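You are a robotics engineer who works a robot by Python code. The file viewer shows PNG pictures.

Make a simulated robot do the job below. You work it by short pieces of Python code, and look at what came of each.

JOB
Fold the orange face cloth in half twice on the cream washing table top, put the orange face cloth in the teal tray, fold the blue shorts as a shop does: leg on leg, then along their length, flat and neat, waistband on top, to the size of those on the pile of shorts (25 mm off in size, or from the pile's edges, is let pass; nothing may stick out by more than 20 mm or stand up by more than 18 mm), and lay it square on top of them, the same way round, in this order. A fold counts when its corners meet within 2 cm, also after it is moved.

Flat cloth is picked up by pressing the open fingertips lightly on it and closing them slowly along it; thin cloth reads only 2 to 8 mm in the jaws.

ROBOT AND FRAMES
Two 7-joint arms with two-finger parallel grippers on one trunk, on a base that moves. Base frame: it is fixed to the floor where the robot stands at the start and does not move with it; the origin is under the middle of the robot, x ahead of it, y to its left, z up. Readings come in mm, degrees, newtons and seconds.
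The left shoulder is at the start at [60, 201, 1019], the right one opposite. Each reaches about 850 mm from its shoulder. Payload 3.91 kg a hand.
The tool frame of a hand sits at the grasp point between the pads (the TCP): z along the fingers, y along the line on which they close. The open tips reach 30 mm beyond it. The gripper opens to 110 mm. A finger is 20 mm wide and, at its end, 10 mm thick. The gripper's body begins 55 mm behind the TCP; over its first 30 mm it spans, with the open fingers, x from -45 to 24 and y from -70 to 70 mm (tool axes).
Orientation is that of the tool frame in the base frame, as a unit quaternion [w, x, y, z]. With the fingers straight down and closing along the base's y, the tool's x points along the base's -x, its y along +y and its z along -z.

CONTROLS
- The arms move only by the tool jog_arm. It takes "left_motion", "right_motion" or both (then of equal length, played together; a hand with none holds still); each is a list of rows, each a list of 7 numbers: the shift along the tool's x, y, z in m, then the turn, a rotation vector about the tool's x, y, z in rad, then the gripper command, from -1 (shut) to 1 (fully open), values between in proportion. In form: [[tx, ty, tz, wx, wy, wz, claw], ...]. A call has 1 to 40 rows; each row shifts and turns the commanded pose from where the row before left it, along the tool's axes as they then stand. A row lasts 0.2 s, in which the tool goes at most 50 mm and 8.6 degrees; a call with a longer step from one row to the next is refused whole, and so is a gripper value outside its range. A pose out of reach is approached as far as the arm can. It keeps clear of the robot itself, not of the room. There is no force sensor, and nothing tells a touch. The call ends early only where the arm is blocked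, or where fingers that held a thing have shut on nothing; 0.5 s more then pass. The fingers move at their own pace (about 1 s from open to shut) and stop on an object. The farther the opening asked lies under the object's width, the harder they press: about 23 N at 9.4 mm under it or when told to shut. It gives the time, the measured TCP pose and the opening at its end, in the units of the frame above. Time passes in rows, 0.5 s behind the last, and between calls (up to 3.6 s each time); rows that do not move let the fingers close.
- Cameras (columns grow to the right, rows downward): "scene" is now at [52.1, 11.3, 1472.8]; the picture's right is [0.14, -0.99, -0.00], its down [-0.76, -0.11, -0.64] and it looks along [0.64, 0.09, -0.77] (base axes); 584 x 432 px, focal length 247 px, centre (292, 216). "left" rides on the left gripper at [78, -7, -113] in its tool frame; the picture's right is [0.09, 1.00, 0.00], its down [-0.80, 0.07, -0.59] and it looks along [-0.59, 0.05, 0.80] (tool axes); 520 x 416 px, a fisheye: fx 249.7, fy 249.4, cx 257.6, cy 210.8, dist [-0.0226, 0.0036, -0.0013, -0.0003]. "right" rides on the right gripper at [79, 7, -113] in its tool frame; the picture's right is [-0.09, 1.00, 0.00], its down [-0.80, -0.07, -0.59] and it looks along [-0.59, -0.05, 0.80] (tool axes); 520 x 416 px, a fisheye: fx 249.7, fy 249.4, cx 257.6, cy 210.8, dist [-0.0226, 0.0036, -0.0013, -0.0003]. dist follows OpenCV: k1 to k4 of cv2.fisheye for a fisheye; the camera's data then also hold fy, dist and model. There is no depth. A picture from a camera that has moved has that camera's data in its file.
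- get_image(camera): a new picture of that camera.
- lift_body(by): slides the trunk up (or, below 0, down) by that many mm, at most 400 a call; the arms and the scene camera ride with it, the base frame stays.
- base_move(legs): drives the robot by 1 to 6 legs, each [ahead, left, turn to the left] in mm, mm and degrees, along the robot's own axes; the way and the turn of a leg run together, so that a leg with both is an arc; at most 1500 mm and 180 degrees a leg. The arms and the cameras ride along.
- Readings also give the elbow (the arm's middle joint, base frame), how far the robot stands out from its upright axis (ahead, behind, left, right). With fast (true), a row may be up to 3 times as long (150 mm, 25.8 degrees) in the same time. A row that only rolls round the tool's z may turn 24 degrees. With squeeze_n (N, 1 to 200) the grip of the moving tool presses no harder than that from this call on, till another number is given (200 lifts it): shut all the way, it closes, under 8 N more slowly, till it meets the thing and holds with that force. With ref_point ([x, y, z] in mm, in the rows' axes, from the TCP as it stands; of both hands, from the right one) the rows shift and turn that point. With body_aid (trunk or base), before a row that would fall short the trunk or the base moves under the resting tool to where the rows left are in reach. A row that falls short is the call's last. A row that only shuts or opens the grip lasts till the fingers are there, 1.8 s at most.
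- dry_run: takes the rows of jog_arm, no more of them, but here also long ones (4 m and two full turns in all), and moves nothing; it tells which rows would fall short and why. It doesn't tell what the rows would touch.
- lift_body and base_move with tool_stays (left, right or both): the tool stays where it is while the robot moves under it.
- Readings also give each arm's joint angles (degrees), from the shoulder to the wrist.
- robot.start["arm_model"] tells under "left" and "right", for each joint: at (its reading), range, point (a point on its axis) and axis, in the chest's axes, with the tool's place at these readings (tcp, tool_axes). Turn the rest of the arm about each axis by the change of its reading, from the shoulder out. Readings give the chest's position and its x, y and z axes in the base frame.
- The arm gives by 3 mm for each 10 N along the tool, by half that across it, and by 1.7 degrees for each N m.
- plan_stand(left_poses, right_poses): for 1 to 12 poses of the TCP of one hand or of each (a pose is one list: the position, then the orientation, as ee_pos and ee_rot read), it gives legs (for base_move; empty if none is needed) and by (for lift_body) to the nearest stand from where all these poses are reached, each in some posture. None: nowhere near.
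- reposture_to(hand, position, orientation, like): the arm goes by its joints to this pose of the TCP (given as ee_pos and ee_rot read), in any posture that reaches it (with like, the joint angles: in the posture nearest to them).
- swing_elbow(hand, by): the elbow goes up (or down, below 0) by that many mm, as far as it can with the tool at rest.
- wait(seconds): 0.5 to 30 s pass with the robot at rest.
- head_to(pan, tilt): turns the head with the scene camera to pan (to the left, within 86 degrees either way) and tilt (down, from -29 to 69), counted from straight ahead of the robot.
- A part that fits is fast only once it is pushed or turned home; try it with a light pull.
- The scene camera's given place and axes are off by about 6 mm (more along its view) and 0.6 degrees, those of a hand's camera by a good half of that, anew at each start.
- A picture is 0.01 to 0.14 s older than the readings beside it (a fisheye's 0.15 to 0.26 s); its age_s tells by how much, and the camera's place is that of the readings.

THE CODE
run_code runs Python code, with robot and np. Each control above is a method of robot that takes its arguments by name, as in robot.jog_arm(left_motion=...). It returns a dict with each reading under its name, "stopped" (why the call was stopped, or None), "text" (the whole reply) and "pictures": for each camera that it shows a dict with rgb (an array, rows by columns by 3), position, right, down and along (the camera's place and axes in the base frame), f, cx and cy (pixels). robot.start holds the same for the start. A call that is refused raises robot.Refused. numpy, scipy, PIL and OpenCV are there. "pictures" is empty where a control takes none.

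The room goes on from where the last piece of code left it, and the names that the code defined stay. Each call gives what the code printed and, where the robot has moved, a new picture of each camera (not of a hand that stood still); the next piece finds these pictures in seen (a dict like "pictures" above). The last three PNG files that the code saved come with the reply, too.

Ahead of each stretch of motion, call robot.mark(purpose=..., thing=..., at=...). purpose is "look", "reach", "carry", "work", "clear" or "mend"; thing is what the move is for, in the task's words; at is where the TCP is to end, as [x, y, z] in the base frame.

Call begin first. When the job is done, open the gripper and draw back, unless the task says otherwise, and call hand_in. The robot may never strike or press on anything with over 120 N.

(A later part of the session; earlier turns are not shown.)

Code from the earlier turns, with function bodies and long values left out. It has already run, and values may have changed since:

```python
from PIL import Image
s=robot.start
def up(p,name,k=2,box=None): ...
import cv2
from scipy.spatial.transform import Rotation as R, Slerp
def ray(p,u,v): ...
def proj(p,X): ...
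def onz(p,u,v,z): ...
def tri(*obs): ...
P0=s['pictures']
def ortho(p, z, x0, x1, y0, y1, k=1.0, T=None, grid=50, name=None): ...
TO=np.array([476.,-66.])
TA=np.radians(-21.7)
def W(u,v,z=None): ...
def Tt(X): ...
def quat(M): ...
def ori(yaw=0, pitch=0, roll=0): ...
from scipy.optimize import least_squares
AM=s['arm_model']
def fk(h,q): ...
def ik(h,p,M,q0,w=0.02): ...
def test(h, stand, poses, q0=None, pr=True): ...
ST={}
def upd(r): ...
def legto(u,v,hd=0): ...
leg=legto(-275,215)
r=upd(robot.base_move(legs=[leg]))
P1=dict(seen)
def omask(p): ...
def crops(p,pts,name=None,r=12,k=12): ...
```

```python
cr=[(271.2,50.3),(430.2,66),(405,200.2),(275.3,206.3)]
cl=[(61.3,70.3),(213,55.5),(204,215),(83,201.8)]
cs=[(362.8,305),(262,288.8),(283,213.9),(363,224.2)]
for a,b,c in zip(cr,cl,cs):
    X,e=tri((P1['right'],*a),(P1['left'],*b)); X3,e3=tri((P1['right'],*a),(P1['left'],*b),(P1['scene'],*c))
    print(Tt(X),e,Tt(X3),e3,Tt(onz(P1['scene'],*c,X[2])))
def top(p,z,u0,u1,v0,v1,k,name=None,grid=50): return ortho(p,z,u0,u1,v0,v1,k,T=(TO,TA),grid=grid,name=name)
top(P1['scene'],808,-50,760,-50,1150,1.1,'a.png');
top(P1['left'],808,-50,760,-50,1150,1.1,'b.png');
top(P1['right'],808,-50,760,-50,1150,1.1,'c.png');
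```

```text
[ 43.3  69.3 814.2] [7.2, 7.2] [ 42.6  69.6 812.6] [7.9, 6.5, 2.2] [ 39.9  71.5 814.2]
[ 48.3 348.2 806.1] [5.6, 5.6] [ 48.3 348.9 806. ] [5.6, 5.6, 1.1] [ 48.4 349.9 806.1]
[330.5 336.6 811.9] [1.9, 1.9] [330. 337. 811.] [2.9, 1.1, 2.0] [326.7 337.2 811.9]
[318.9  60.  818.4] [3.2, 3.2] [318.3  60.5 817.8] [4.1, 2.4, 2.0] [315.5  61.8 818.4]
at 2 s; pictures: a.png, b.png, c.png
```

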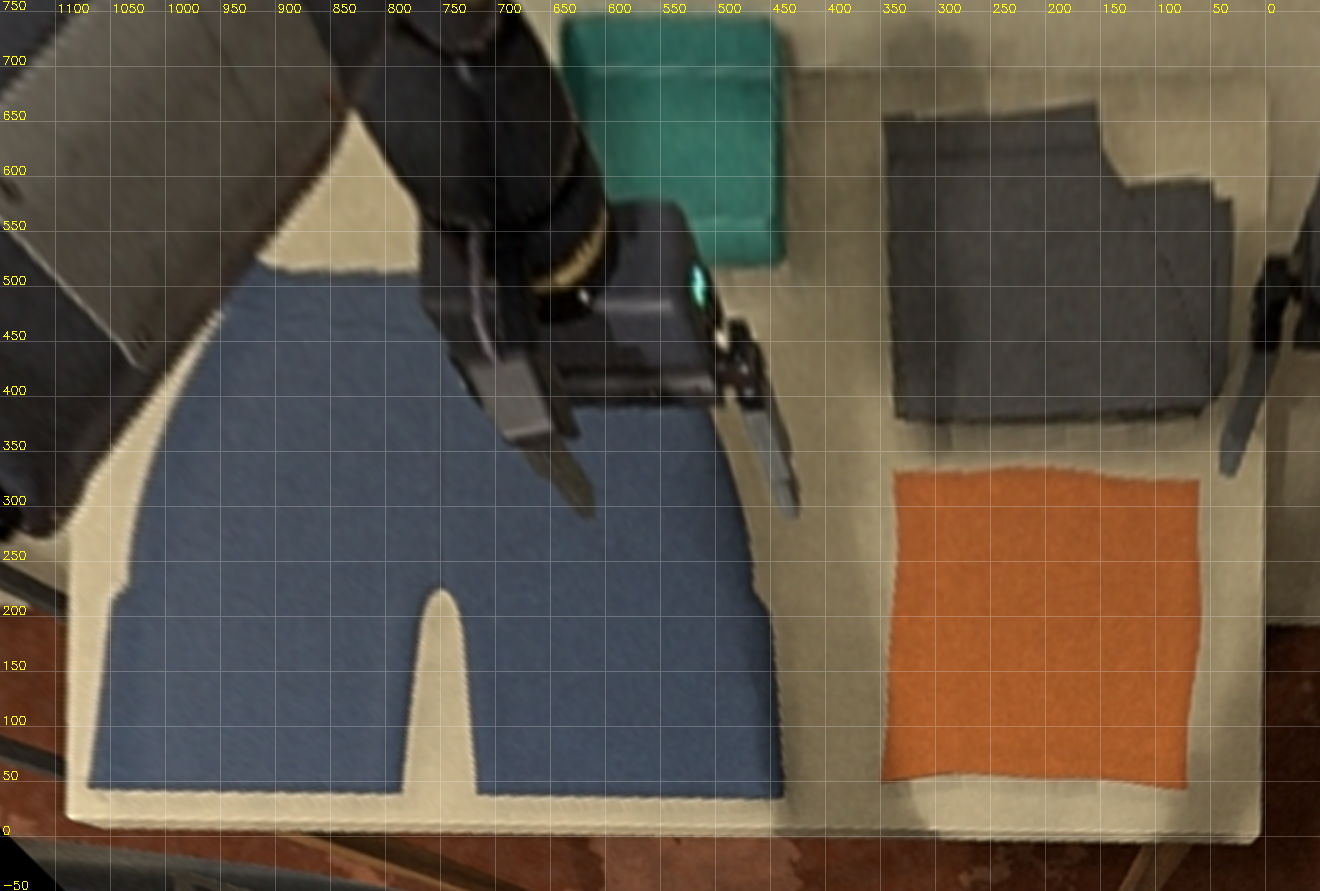

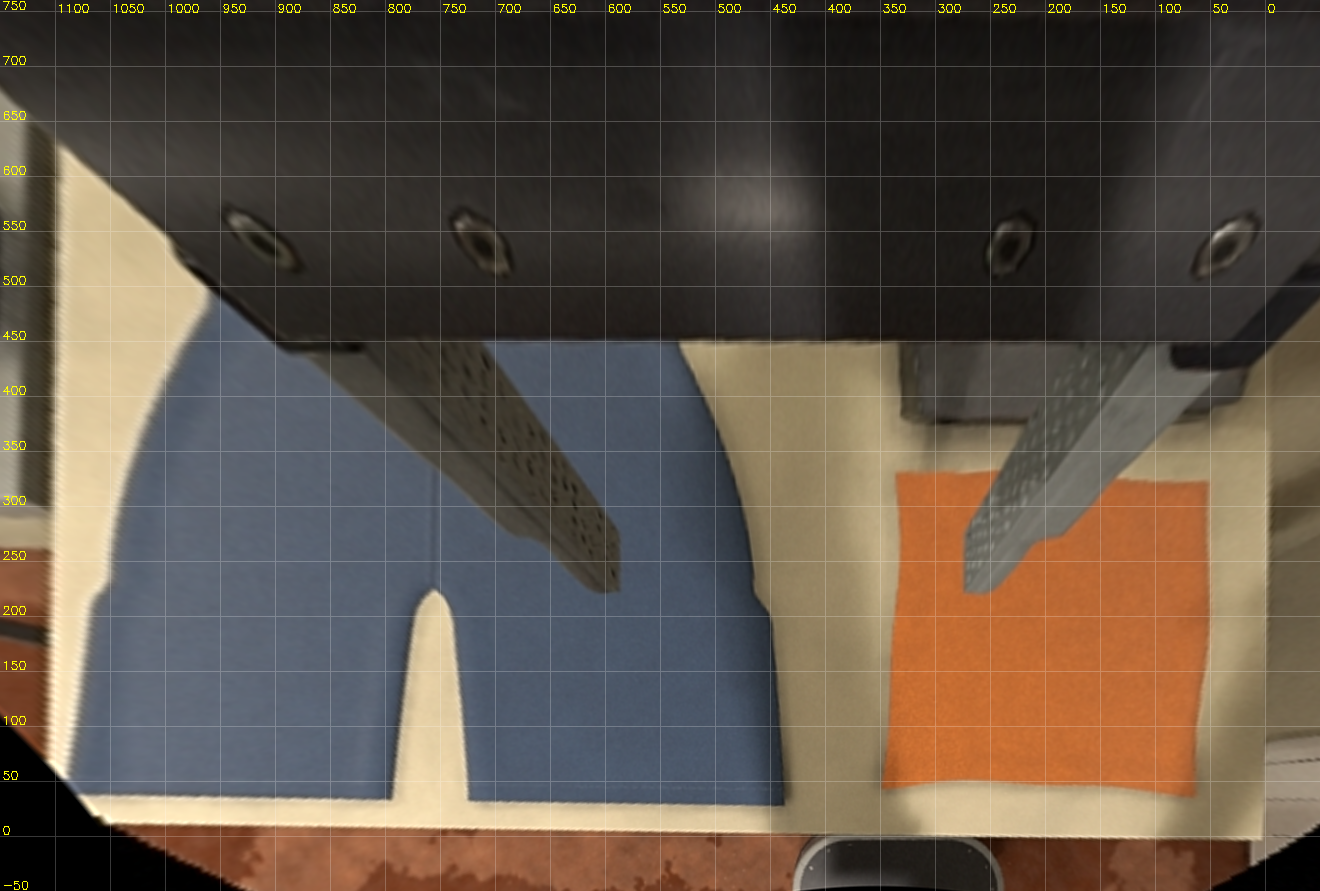

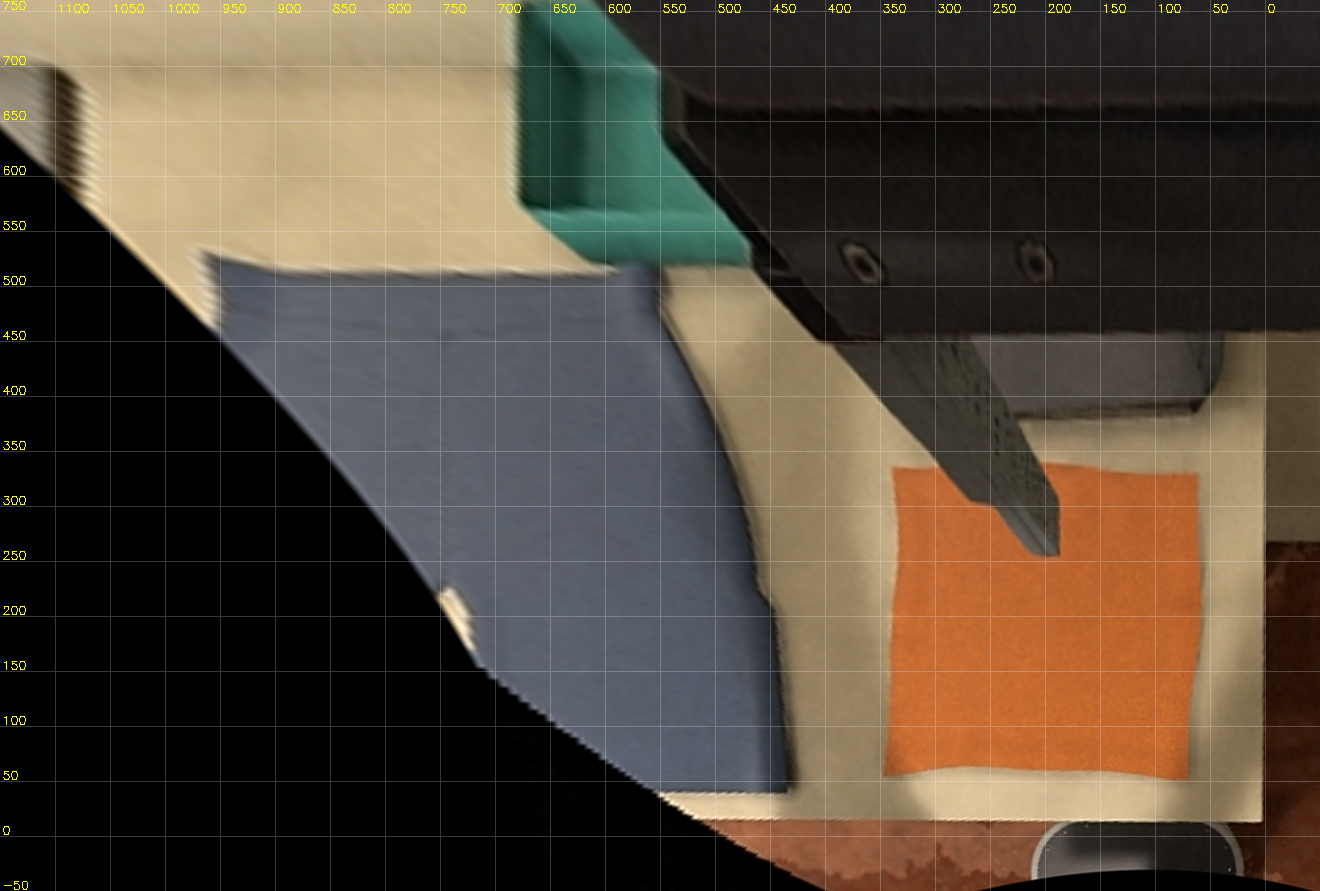

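```python
def q2M(q): return R.from_quat([q[1],q[2],q[3],q[0]]).as_matrix()
def tool(h,st=None):
    st=st or ST; return np.array(st[h+'_ee_pos'],float),q2M(st[h+'_ee_rot'])
ST1=dict(ST); ST0={k:v for k,v in s.items() if k!='pictures'}
rows=[]
for h in ['right','left']:
    p,M=tool(h); ims=[]
    for sg in(-1,1):
        pts=np.array([[x,sg*y,30] for x in(-10,10) for y in(55,65)])
        uv=proj(P1[h],p+pts@M.T); c=uv.mean(0).round().astype(int); r_=22;k=13
        im=cv2.resize(P1[h]['rgb'][c[1]-r_:c[1]+r_,c[0]-r_:c[0]+r_].astype('uint8'),None,fx=k,fy=k,interpolation=cv2.INTER_CUBIC)
        for a in uv: cv2.drawMarker(im,tuple(int(x) for x in ((a-c+r_)*k)),(0,255,0),0,10,1)
        cv2.putText(im,str(c-r_),(3,14),0,.5,(255,255,255),1)
        ims.append(im);print(h,uv)
    rows.append(np.hstack(ims))
Image.fromarray(np.vstack(rows)).save('a.png')
Image.fromarray(np.vstack([crops(P1['right'],[(223,32),(462,68),(464,68),(448,245)]),crops(P1['left'],[(41,58),(275,50),(436,95),(461,106)]),crops(P1['scene'],[(388,323),(231,288),(140,274),(118,270)]),np.hstack([crops(P1['left'],[(417,188)]),crops(P1['scene'],[(158,223),(35,257),(21,265)])])])).save('b.png')
```

```text
right [[180.6 197. ]
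 [167.9 198.2]
 [173.4 172.3]
 [160.2 174. ]]
right [[337.7 185.2]
 [351.1 184.5]
 [339.9 158.9]
 [354.1 158.5]]
left [[176.7 185.2]
 [163.3 184.5]
 [174.4 159.1]
 [160.3 158.7]]
left [[333.3 196.9]
 [346.  198.1]
 [340.4 172.2]
 [353.6 173.9]]
at 2 s; pictures: a.png, b.png
```

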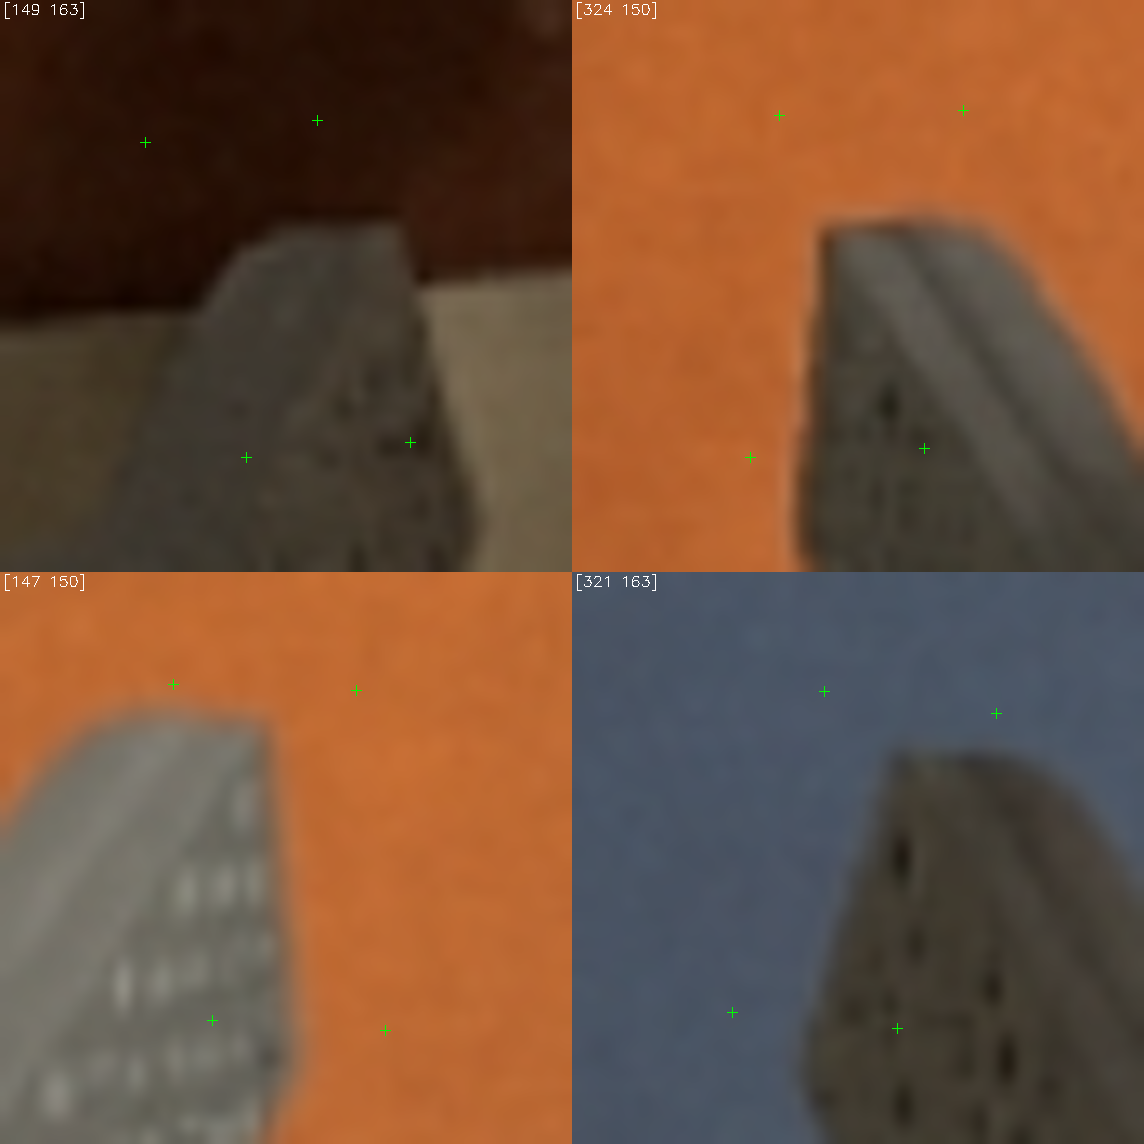

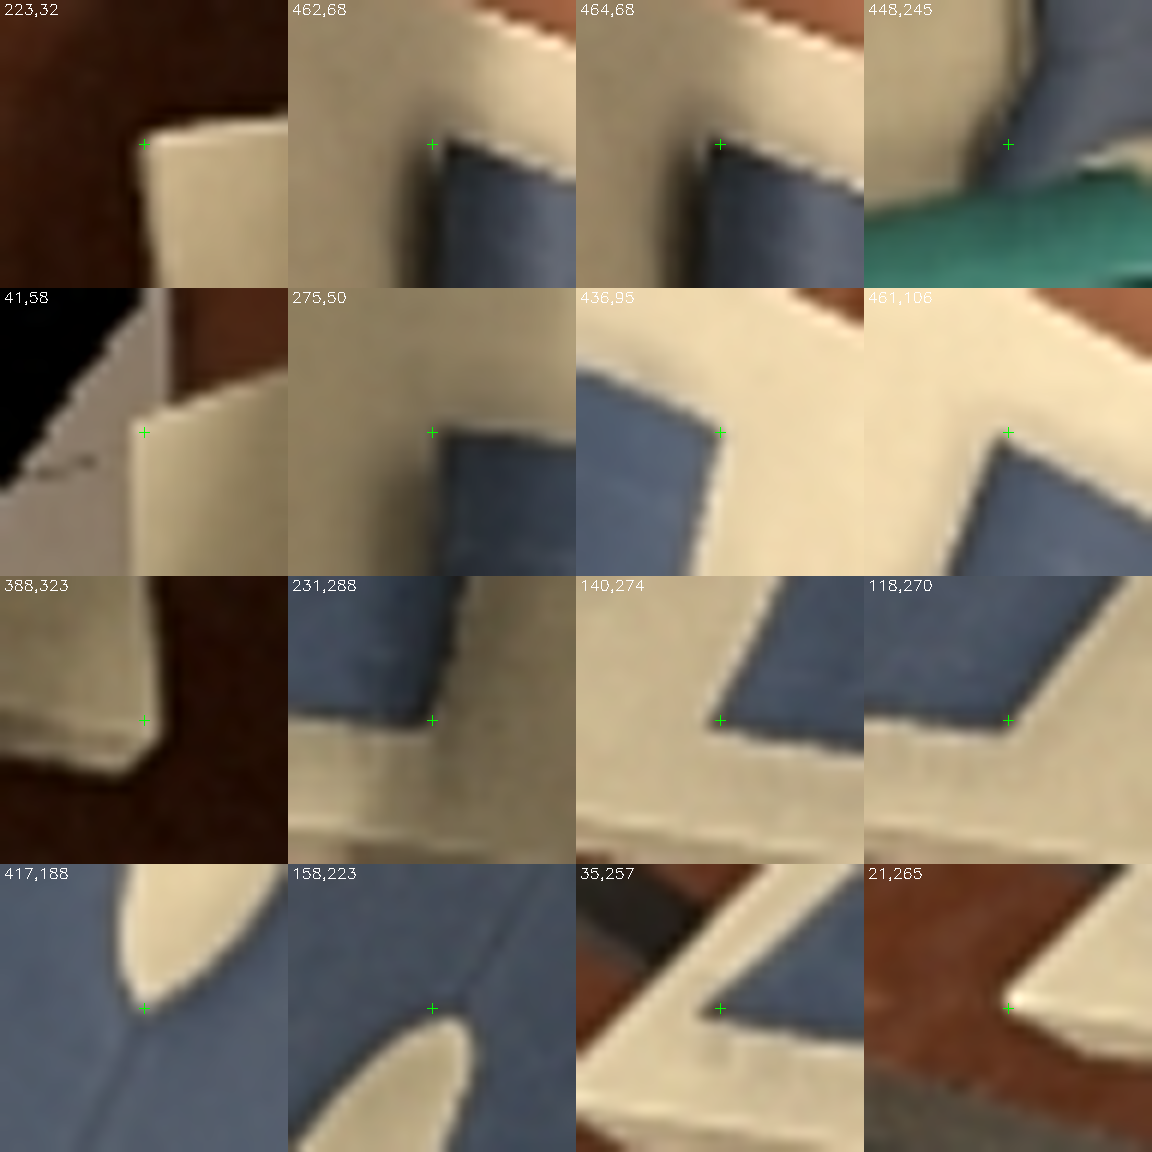

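```python
CAL={c:np.zeros(6) for c in('scene','left','right')}
def fix(p,c,cal=None):
    k=(cal or CAL)[c]; A=np.array([p['right'],p['down'],p['along']],float).T
    U,_,Vt=np.linalg.svd(A);A=U@Vt
    q=dict(p); q['position']=np.array(p['position'],float)+A@k[:3]
    B=A@R.from_rotvec(np.radians(k[3:])).as_matrix(); q['right'],q['down'],q['along']=B.T
    return q
FT=[('right',(1,-1),(179.9,179.9)),('right',(-1,-1),(186.3,203.8)),('right',(1,1),(343.1,167.3)),('right',(-1,1),(341.2,190.5)),
    ('left',(1,-1),(167.8,161.2)),('left',(-1,-1),(170.5,188.0)),('left',(1,1),(345.5,176.7)),('left',(-1,1),(338.8,201.3))]
# name:(height over table, sigma, [(picture set, cam, px, sigma px)])
PT={'c0':(2,1,[(P1,'right',cr[0]),(P1,'left',cl[0]),(P1,'scene',cs[0]),(P0,'left',(80+202/4,120+232/4)),(P0,'scene',(40+842/3,40+582/3))]),
'c1':(2,1,[(P1,'right',cr[1]),(P1,'left',cl[1]),(P1,'scene',cs[1]),(P0,'right',(290+742/5,120+449/5)),(P0,'left',(80+737/4,120+455/4))]),
'c2':(2,1,[(P1,'right',cr[2]),(P1,'left',cl[2]),(P1,'scene',cs[2]),(P0,'scene',(40+760/3,40+365/3))]),
'c3':(2,1,[(P1,'right',cr[3]),(P1,'left',cl[3]),(P1,'scene',cs[3]),(P0,'scene',(40+942/3,40+435/3))]),
't0':(0,1.5,[(P1,'right',(222.5,31)),(P1,'left',(40,57.3)),(P1,'scene',(389.3,324.3)),(P0,'scene',(334,252.7)),(P0,'right',(290+172/5,120+98/5)),(P0,'left',(80+99/4,120+112/4))]),
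's0':(5,4,[(P1,'right',(463,67.5)),(P1,'left',(275.5,49.5)),(P1,'scene',(230.5,288.8)),(P0,'right',(290+843/5,120+467/5)),(P0,'left',(80+898/4,120+497/4))]),
's1':(4,3,[(P1,'left',(436,94.7)),(P1,'scene',(139,274.7)),(P0,'right',(290+1027/5,120+559/5))]),
's2':(4,3,[(P1,'left',(460.3,106.5)),(P1,'scene',(118,271)),(P0,'right',(290+1058/5,120+580/5))]),
's3':(4,3,[(P1,'left',(417,188.2)),(P1,'scene',(159.7,223.8)),(P0,'right',(290+887/5,120+762/5))])}
def BA(zt_prior=None):
    names=list(PT); X0=[tri(*[(o[0][o[1]],*o[2]) for o in PT[n][2]])[0] for n in names]
    def unpack(x): return {c:x[6*i:6*i+6] for i,c in enumerate(CAL)},x[18],x[19:22],x[22:].reshape(-1,3)
    def f(x):
        cal,zt,ft,X=unpack(x);r=[]
        for c in cal: r+=list(cal[c]/(np.array([4,4,10,.45,.45,.45]) if c=='scene' else np.array([2.5,2.5,6,.3,.3,.3])))
        r+=list((ft-[9.5,55,30])/[.7,.4,.5])
        if zt_prior: r.append((zt-zt_prior[0])/zt_prior[1])
        for h,(a,b),px in FT:
            p,M=tool(h,ST1); r+=list((proj(fix(P1[h],h,cal),p+M@(ft*[a,b,1]))-px)/.7)
        for n,Xi in zip(names,X):
            r.append((Xi[2]-zt-PT[n][0])/PT[n][1])
            for S_,c,px in PT[n][2]: r+=list((proj(fix(S_[c],c,cal),Xi)-px)/.6)
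        return np.array(r)
    o=least_squares(f,np.r_[np.zeros(18),808,9.5,55,30,np.ravel(X0)],loss='soft_l1',f_scale=2)
    cal,zt,ft,X=unpack(o.x); sd=np.sqrt(np.diag(np.linalg.inv(o.jac.T@o.jac)))
    print('rms',np.sqrt(np.mean(o.fun**2)),'zt',zt,sd[18],ft)
    for c in cal: print(c,np.array2string(cal[c],precision=2))
    for n,Xi in zip(names,X): print(n,Tt(Xi))
    return cal,zt,dict(zip(names,X))
cal,zt,XS=BA()
```

```text
rms 0.6166504698355135 zt 800.7556904095517 1.6878891469212887 [ 9.5 55.1 29.8]
scene [ 0.53  1.64 -1.43 -0.04  0.05 -0.17]
left [ 0.52 -3.96 11.07 -0.2  -0.05 -0.37]
right [-3.48 -3.53 -4.01  0.26 -0.02  0.17]
c0 [ 42.7  67.5 802.8]
c1 [ 47.6 348.8 802.7]
c2 [332.1 338.3 803.4]
c3 [326.2  57.  803.1]
t0 [  2.9  -0.2 798.8]
s0 [ 32.7 435.1 805.4]
s1 [ 35.2 716.4 803.2]
s2 [ 36.3 783.3 805.1]
s3 [223.2 748.1 804.6]
at 2 s; pictures: none, as the robot has not moved
```

```python
CAL.update(cal); ZT=801.
def cam(c,S_=None): return fix((S_ or LAST)[c],c)
LAST=dict(P1)
CMD={h:tool(h) for h in('left','right')}; GR={'left':110.,'right':110.}
def pose(u,v,h,yaw=0,pitch=0,roll=0):
    # (u,v) middle between the fingertips, h = height of their lowest edge over the table
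    M=ori(yaw,pitch,roll); tip=W(u,v,ZT+h+9.5*abs(M[2,0]))
    return tip-30*M[:,2],M
def tip(h,st=None):
    p,M=tool(h,st); t=Tt(p+30*M[:,2]); t[2]-=ZT+9.5*abs(M[2,0]); return t
def ctip(h):
    p,M=CMD[h]; t=Tt(p+30*M[:,2]); t[2]-=ZT+9.5*abs(M[2,0]); return t
def ease(n): 
    t=np.arange(1,n+1)/n; return 0.5*t+0.5*(t*t*(3-2*t))
def seg(a,b,n,ga,gb=None,e=True,via=None):
    gb=ga if gb is None else gb; sl=Slerp([0,1],R.from_matrix([a[1],b[1]])); out=[]
    for t in (ease(n) if e else np.arange(1,n+1)/n):
        p=a[0]*(1-t)+b[0]*t if via is None else a[0]*(1-t)**2+2*t*(1-t)*np.asarray(via)+b[0]*t*t
        out.append((p,sl(min(t,1)).as_matrix(),ga+(gb-ga)*t))
    return out
def rows_of(h,path,start=None):
    p,M=start or CMD[h];out=[]
    for q,N,g in path:
        out.append([float(x) for x in np.r_[M.T@(q-p)/1000,R.from_matrix(M.T@N).as_rotvec(),np.clip(g/55-1,-1,1)]]);p,M=q,N
    return out
def chk(rows):
    a=np.array(rows);return len(a),round(np.linalg.norm(a[:,:3],axis=1).max()*1000,1),round(np.degrees(np.linalg.norm(a[:,3:6],axis=1).max()),1)
def dry(**paths):
    kw={h+'_motion':rows_of(h,p) for h,p in paths.items()}
    r=robot.dry_run(**kw);print(r['text']);return r
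def go(left=None,right=None,**kw):
    paths={h:p for h,p in(('left',left),('right',right)) if p}
    n=max(len(p) for p in paths.values())
    for h in paths: paths[h]=paths[h]+[paths[h][-1]]*(n-len(paths[h]))
    for h in paths:
        c=chk(rows_of(h,paths[h])); assert c[1]<=50 and c[2]<=8.55,(h,c)
    for i in range(0,n,40):
        a={h+'_motion':rows_of(h,p[i:i+40]) for h,p in paths.items()}
        r=upd(robot.jog_arm(**a,**kw))
        for h,p in paths.items(): e=p[i:i+40][-1]; CMD[h]=(e[0],e[1]);GR[h]=e[2]
        if r['stopped']: print('STOPPED',r['stopped'],r['text']);break
    for h in paths:
        p,M=tool(h);print(h,'t',r['t'],'tip',tip(h),'cmd',ctip(h),'rot err %.1f'%np.degrees(R.from_matrix(M@CMD[h][1].T).magnitude()),'w',ST[h+'_gripper_width'],'q',np.round(ST[h+'_joint angles']),'chest z',ST['chest position'][2])
    return r
def snap(*cs):
    for c in cs or('scene','left','right'):
        LAST[c]=robot.get_image(camera=c)['pictures'][c]
    return dict(LAST)
def mark(purpose,thing,P): robot.mark(purpose=purpose,thing=thing,at=[round(float(x),1) for x in (P[0] if isinstance(P,tuple) else P)])
def arc(a,b,H,p0,p1,n,yaw=0,g=0):
    out=[]
    for t in ease(n):
        th=np.pi*t; f=(1-np.cos(th))/2*.6+.4*t
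        u,v,h=np.array(a)*(1-f)+np.array(b)*f
        out.append((*pose(u,v,h+H*np.sin(th),yaw,p0+(p1-p0)*t),g))
    return out
for pe in(30,40):
    L=[(*pose(320,306,0,0,-15),36)]+arc((320,292,0),(55,302,10),100,-15,pe,16)
    Rr=[(*pose(314,88,0,0,-15),36)]+arc((314,103,0),(50,113,10),100,-15,pe,16)
    dry(left=L,right=Rr)
```

```text
every row is in reach
every row is in reach
at 2 s; pictures: scene
```

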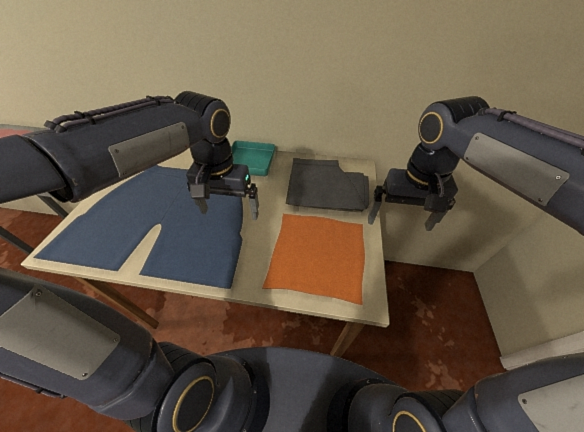

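```python
PL=pose(316,307,14,0,-15);PR=pose(310,87,14,0,-15)
mark('reach','orange face cloth',PR)
go(left=seg(CMD['left'],PL,11,110,36,via=PL[0]+[0,0,110]),right=seg(CMD['right'],PR,11,110,36,via=PR[0]+[0,0,110]))
P2=snap();ST2=dict(ST)
a=top(cam('left'),ZT+2,220,400,220,400,3.3,grid=20);b=top(cam('right'),ZT+2,220,400,0,180,3.3,grid=20)
Image.fromarray(np.hstack([a,b])).save('a.png')
```

```text
left t 5.9 tip [316.2 307.8  15.1] cmd [316. 307.  14.] rot err 0.2 w 36.0 q [-10.  70.   2.  43. -18.  86.  18.] chest z 1018.6
right t 5.9 tip [309.8  87.2  15.2] cmd [310.  87.  14.] rot err 0.2 w 36.0 q [ -6.  66.   4.  50. -21.  83.  17.] chest z 1018.6
at 6 s; pictures: scene, right, left, a.png
```

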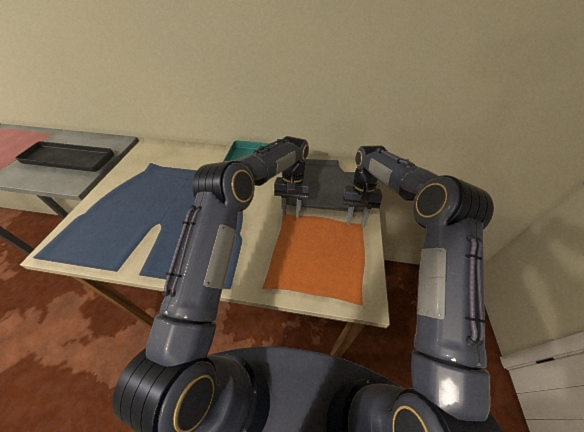

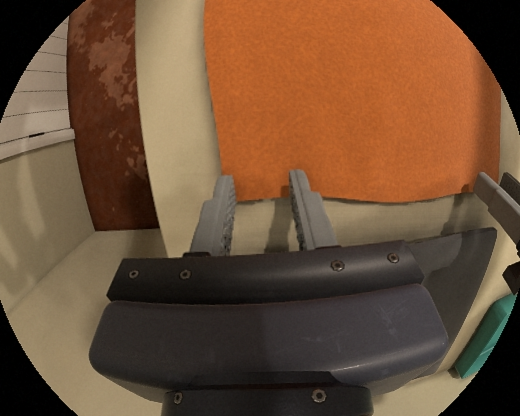

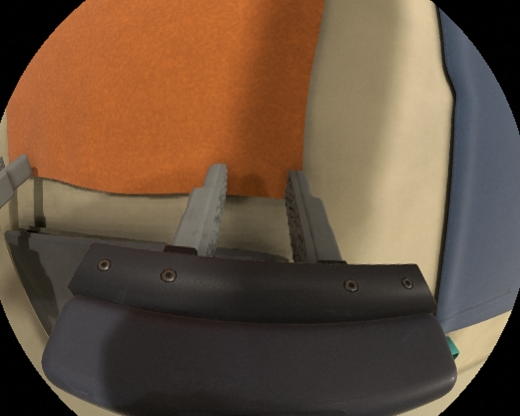

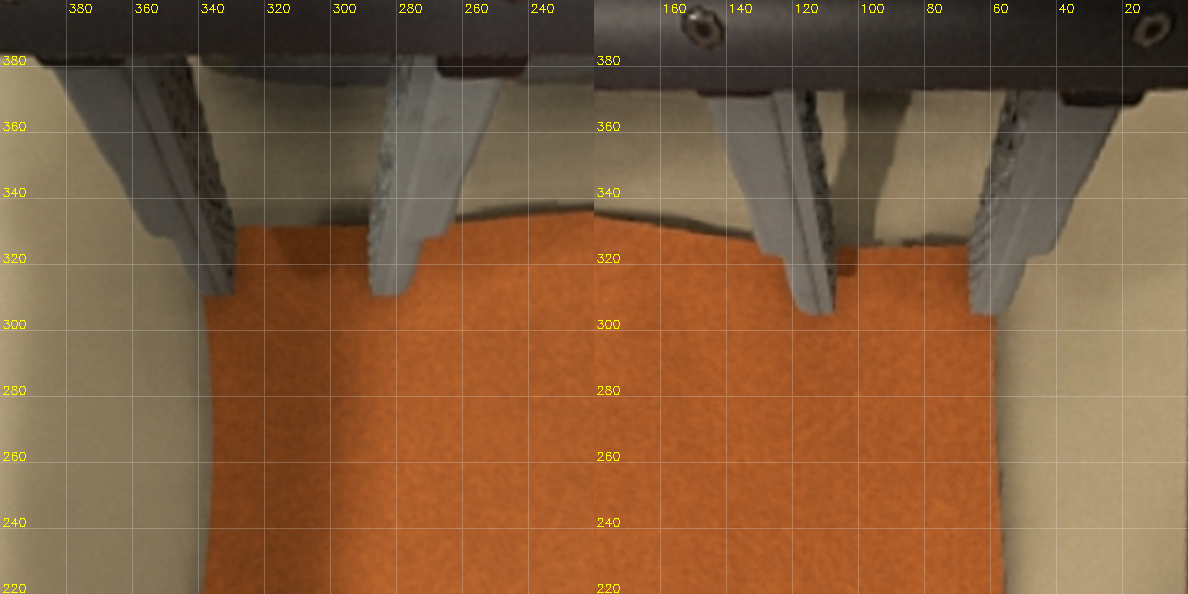

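```python
PL=pose(314,306,0,0,-15);PR=pose(308,89,0,0,-15)
mark('reach','orange face cloth',PR)
go(left=seg(CMD['left'],PL,4,36),right=seg(CMD['right'],PR,4,36))
```

```text
left t 7.1 tip [314.1 306.5   2.4] cmd [314. 306.   0.] rot err 0.2 w 35.8 q [-10.  71.   2.  44. -18.  84.  18.] chest z 1018.8
right t 7.1 tip [308.3  89.1   2.3] cmd [308.  89.   0.] rot err 0.2 w 35.8 q [ -6.  67.   4.  51. -21.  82.  18.] chest z 1018.8
at 7 s; pictures: scene, right, left
```

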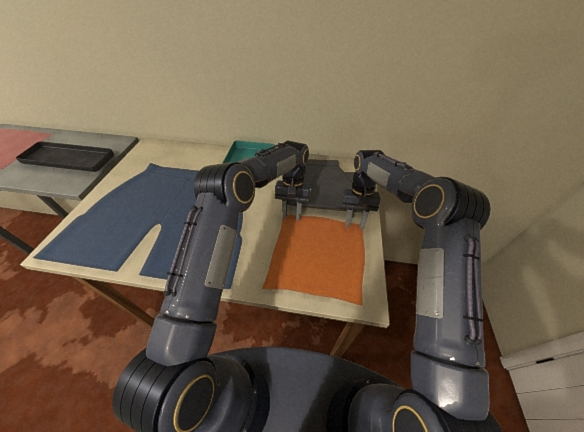

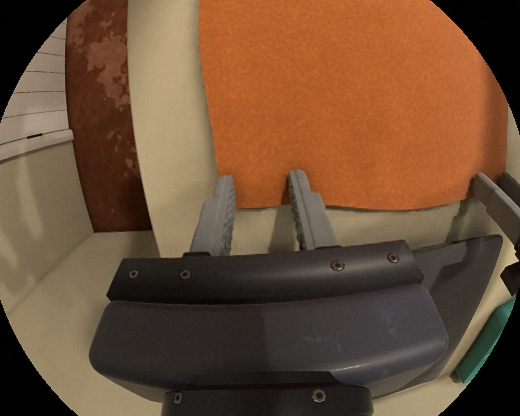

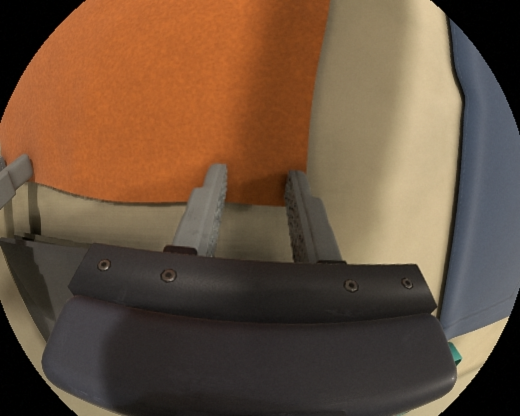

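```python
def pinch(h,d,w0,w1=4,dz=0,step=4.2,tail=2):
    # close from w0 while the TCP shifts by d (table frame), one row behind the fingers
    p,M=CMD[h];D=np.r_[W(*d)-TO,0];n=int(np.ceil((w0-w1)/step));out=[]
    for i in range(1,n+2+tail):
        g=w0-(w0-w1)*i/n if i<n else 0
        out.append((p+D*min(1,(i-1)/n)+[0,0,dz],M,g))
    return out
mark('work','orange face cloth',pose(308,105,0,0,-15))
go(left=pinch('left',(0,-16),36,dz=-.5),right=pinch('right',(0,16),36,dz=-.5))
snap();up(LAST['left'],'a.png',4,(140,90,380,270));up(LAST['right'],'b.png',4,(140,90,380,270))
```

```text
left t 9.8 tip [314.1 291.1   2.4] cmd [314.  290.   -0.5] rot err 0.5 w 3.8 q [-11.  72.   2.  43. -18.  84.  19.] chest z 1018.6
right t 9.8 tip [308.  104.3   2.1] cmd [308.  105.   -0.5] rot err 0.3 w 4.2 q [ -7.  68.   4.  50. -21.  82.  19.] chest z 1018.6
at 10 s; pictures: scene, right, left, a.png, b.png
```

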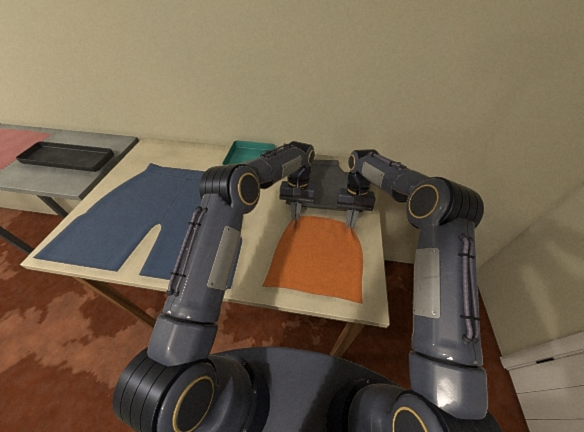

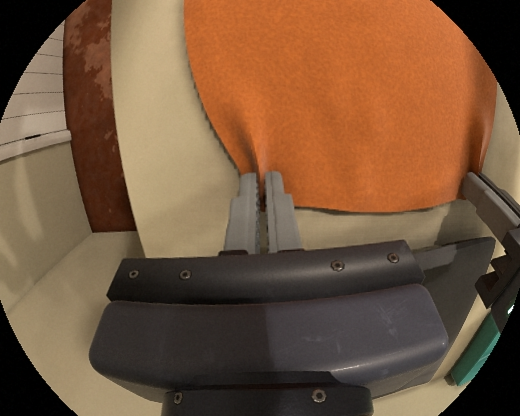

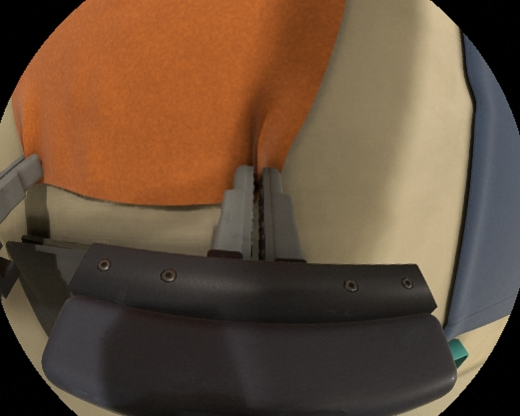

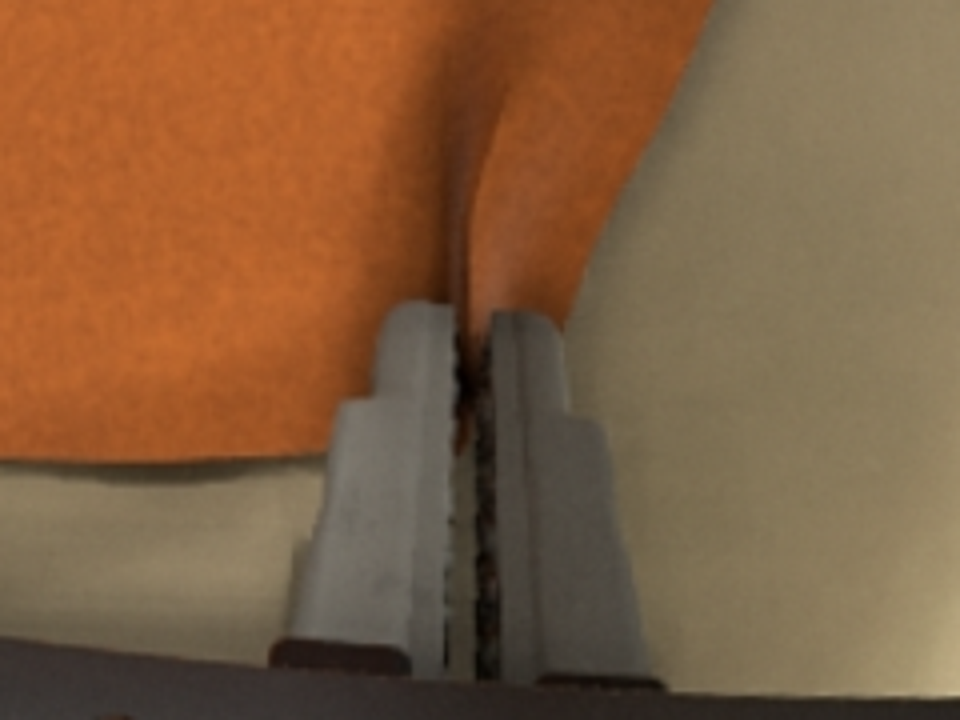

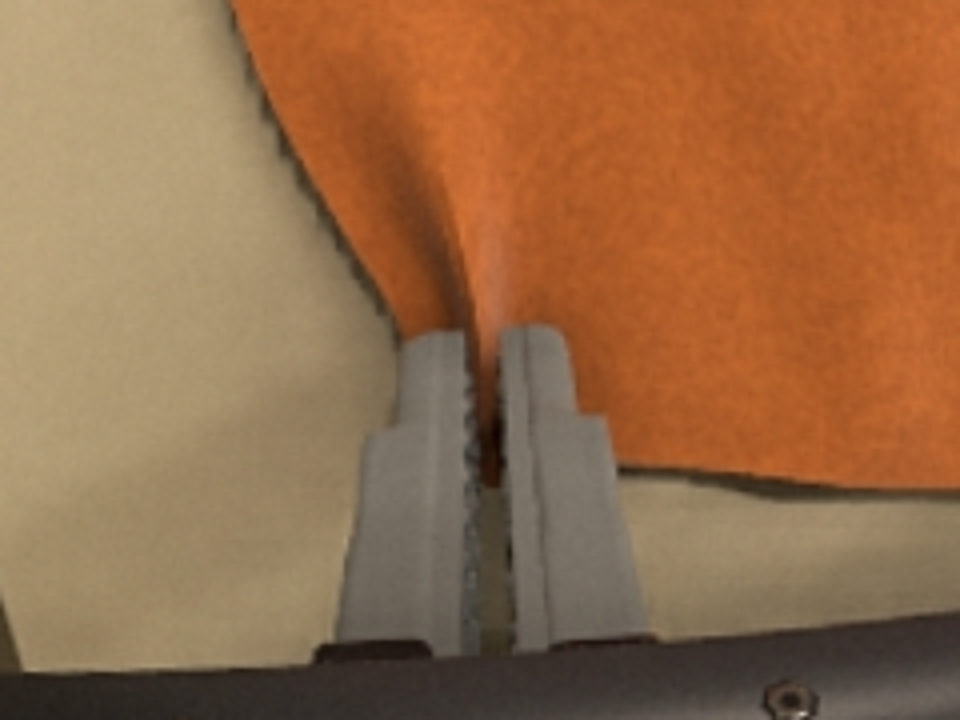

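```python
L=arc((314,290,0),(80,300,28),88,-15,38,18);Rr=arc((308,105,0),(75,115,28),88,-15,38,18)
mark('work','orange face cloth',Rr[-1])
go(left=L,right=Rr)
snap()
a=top(cam('left'),ZT+2,0,240,20,400,3,grid=20);b=top(cam('right'),ZT+2,0,240,20,400,3,grid=20)
Image.fromarray(a).save('a.png');Image.fromarray(b).save('b.png');up(LAST['scene'],'c.png',6,(230,200,400,330))
```

```text
left t 13.9 tip [ 79.2 300.5  28.3] cmd [ 80. 300.  28.] rot err 0.4 w 3.8 q [ -50.   37.  -16.  146. -127.   35.  160.] chest z 1019.0
right t 13.9 tip [ 74.2 115.3  28.6] cmd [ 75. 115.  28.] rot err 0.2 w 4.2 q [ -42.   35.   -8.  148. -127.   40.  157.] chest z 1019.0
at 14 s; pictures: scene, right, left, a.png, b.png, c.png
```

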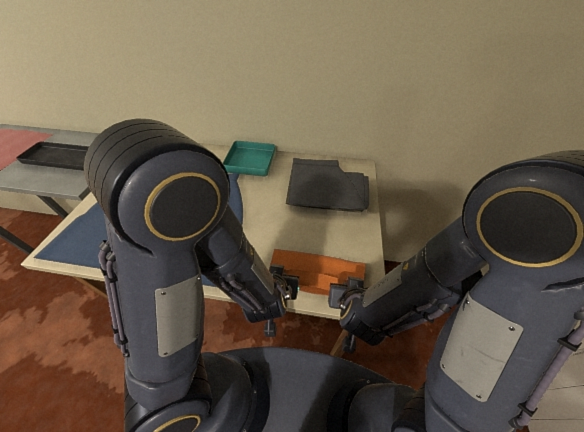

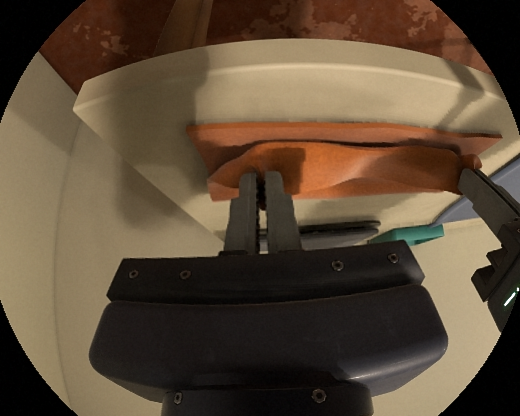

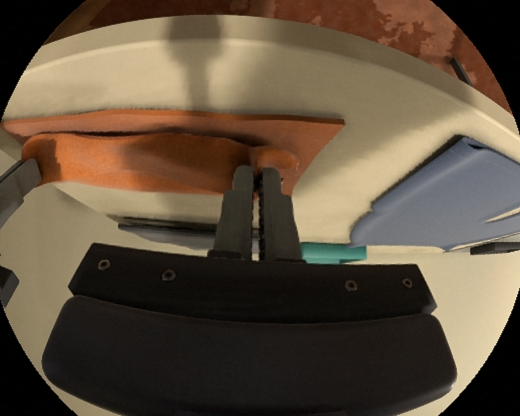

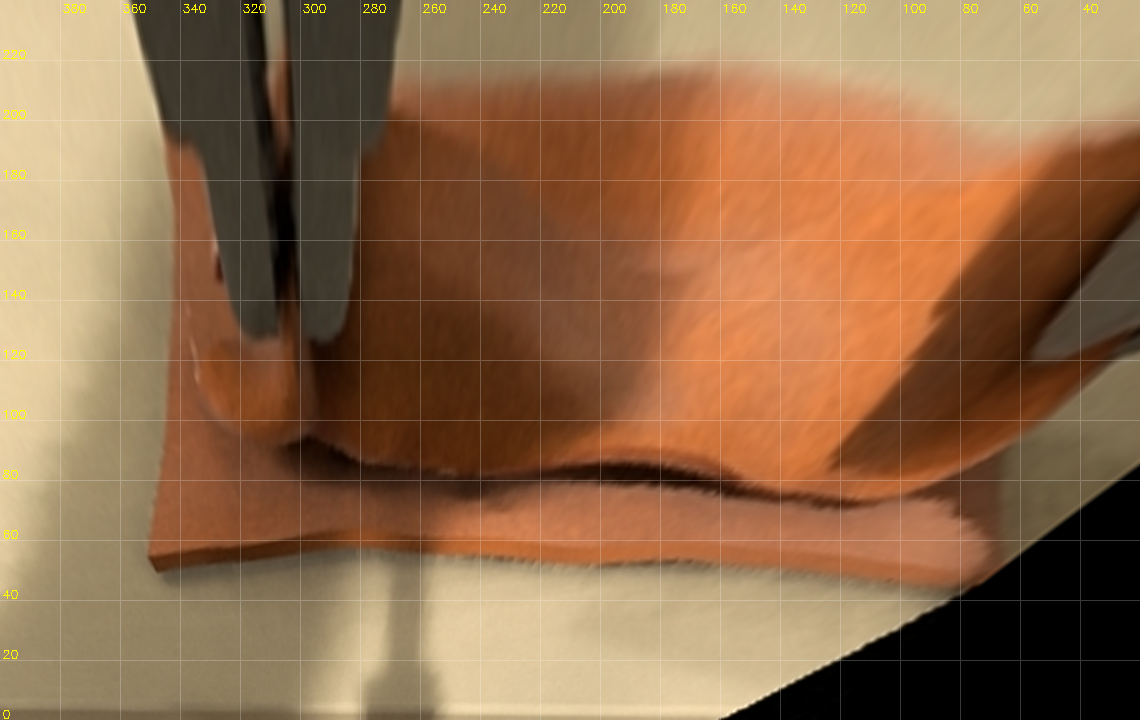

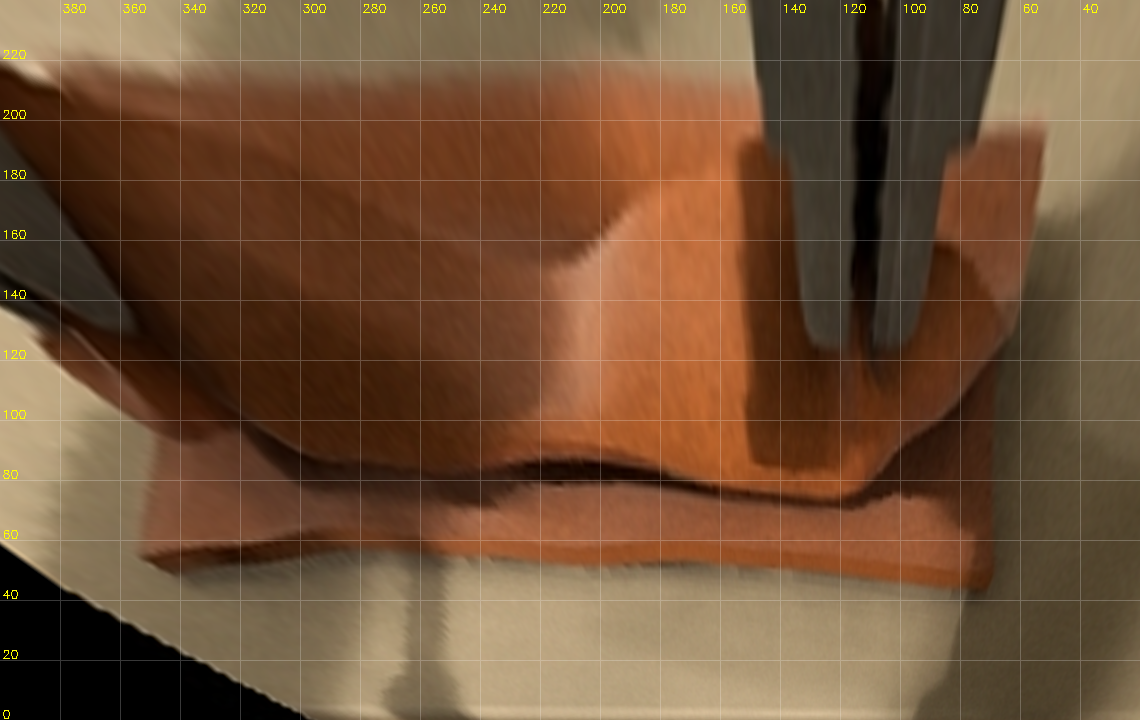

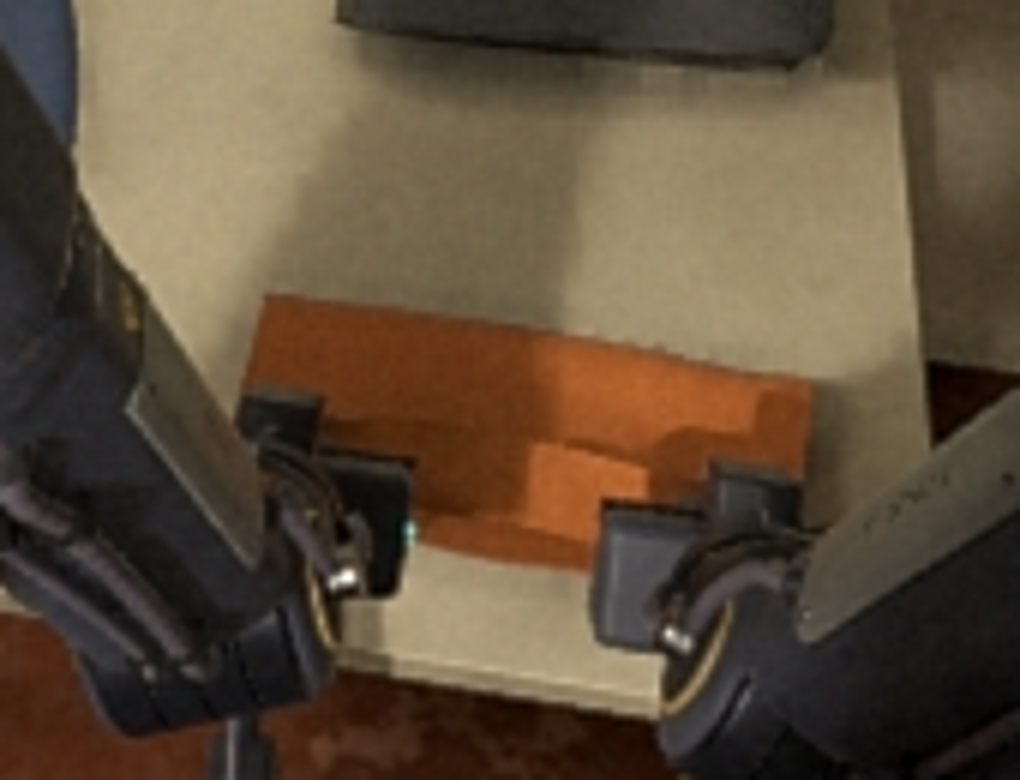

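```python
P3=dict(LAST);ST3=dict(ST)
top(cam('scene'),ZT+4,0,260,20,400,3,'c.png',grid=20)
up(LAST['left'],'a.png',3.4,(0,80,360,260));up(LAST['right'],'b.png',3.4,(160,80,520,260))
for h in('left','right'): print(Tt(cam(h)['position'])-[0,0,ZT])
```

```text
[-61.2 293.9  92.5]
[-80.4 120.4  96.4]
at 14 s; pictures: c.png, a.png, b.png
```

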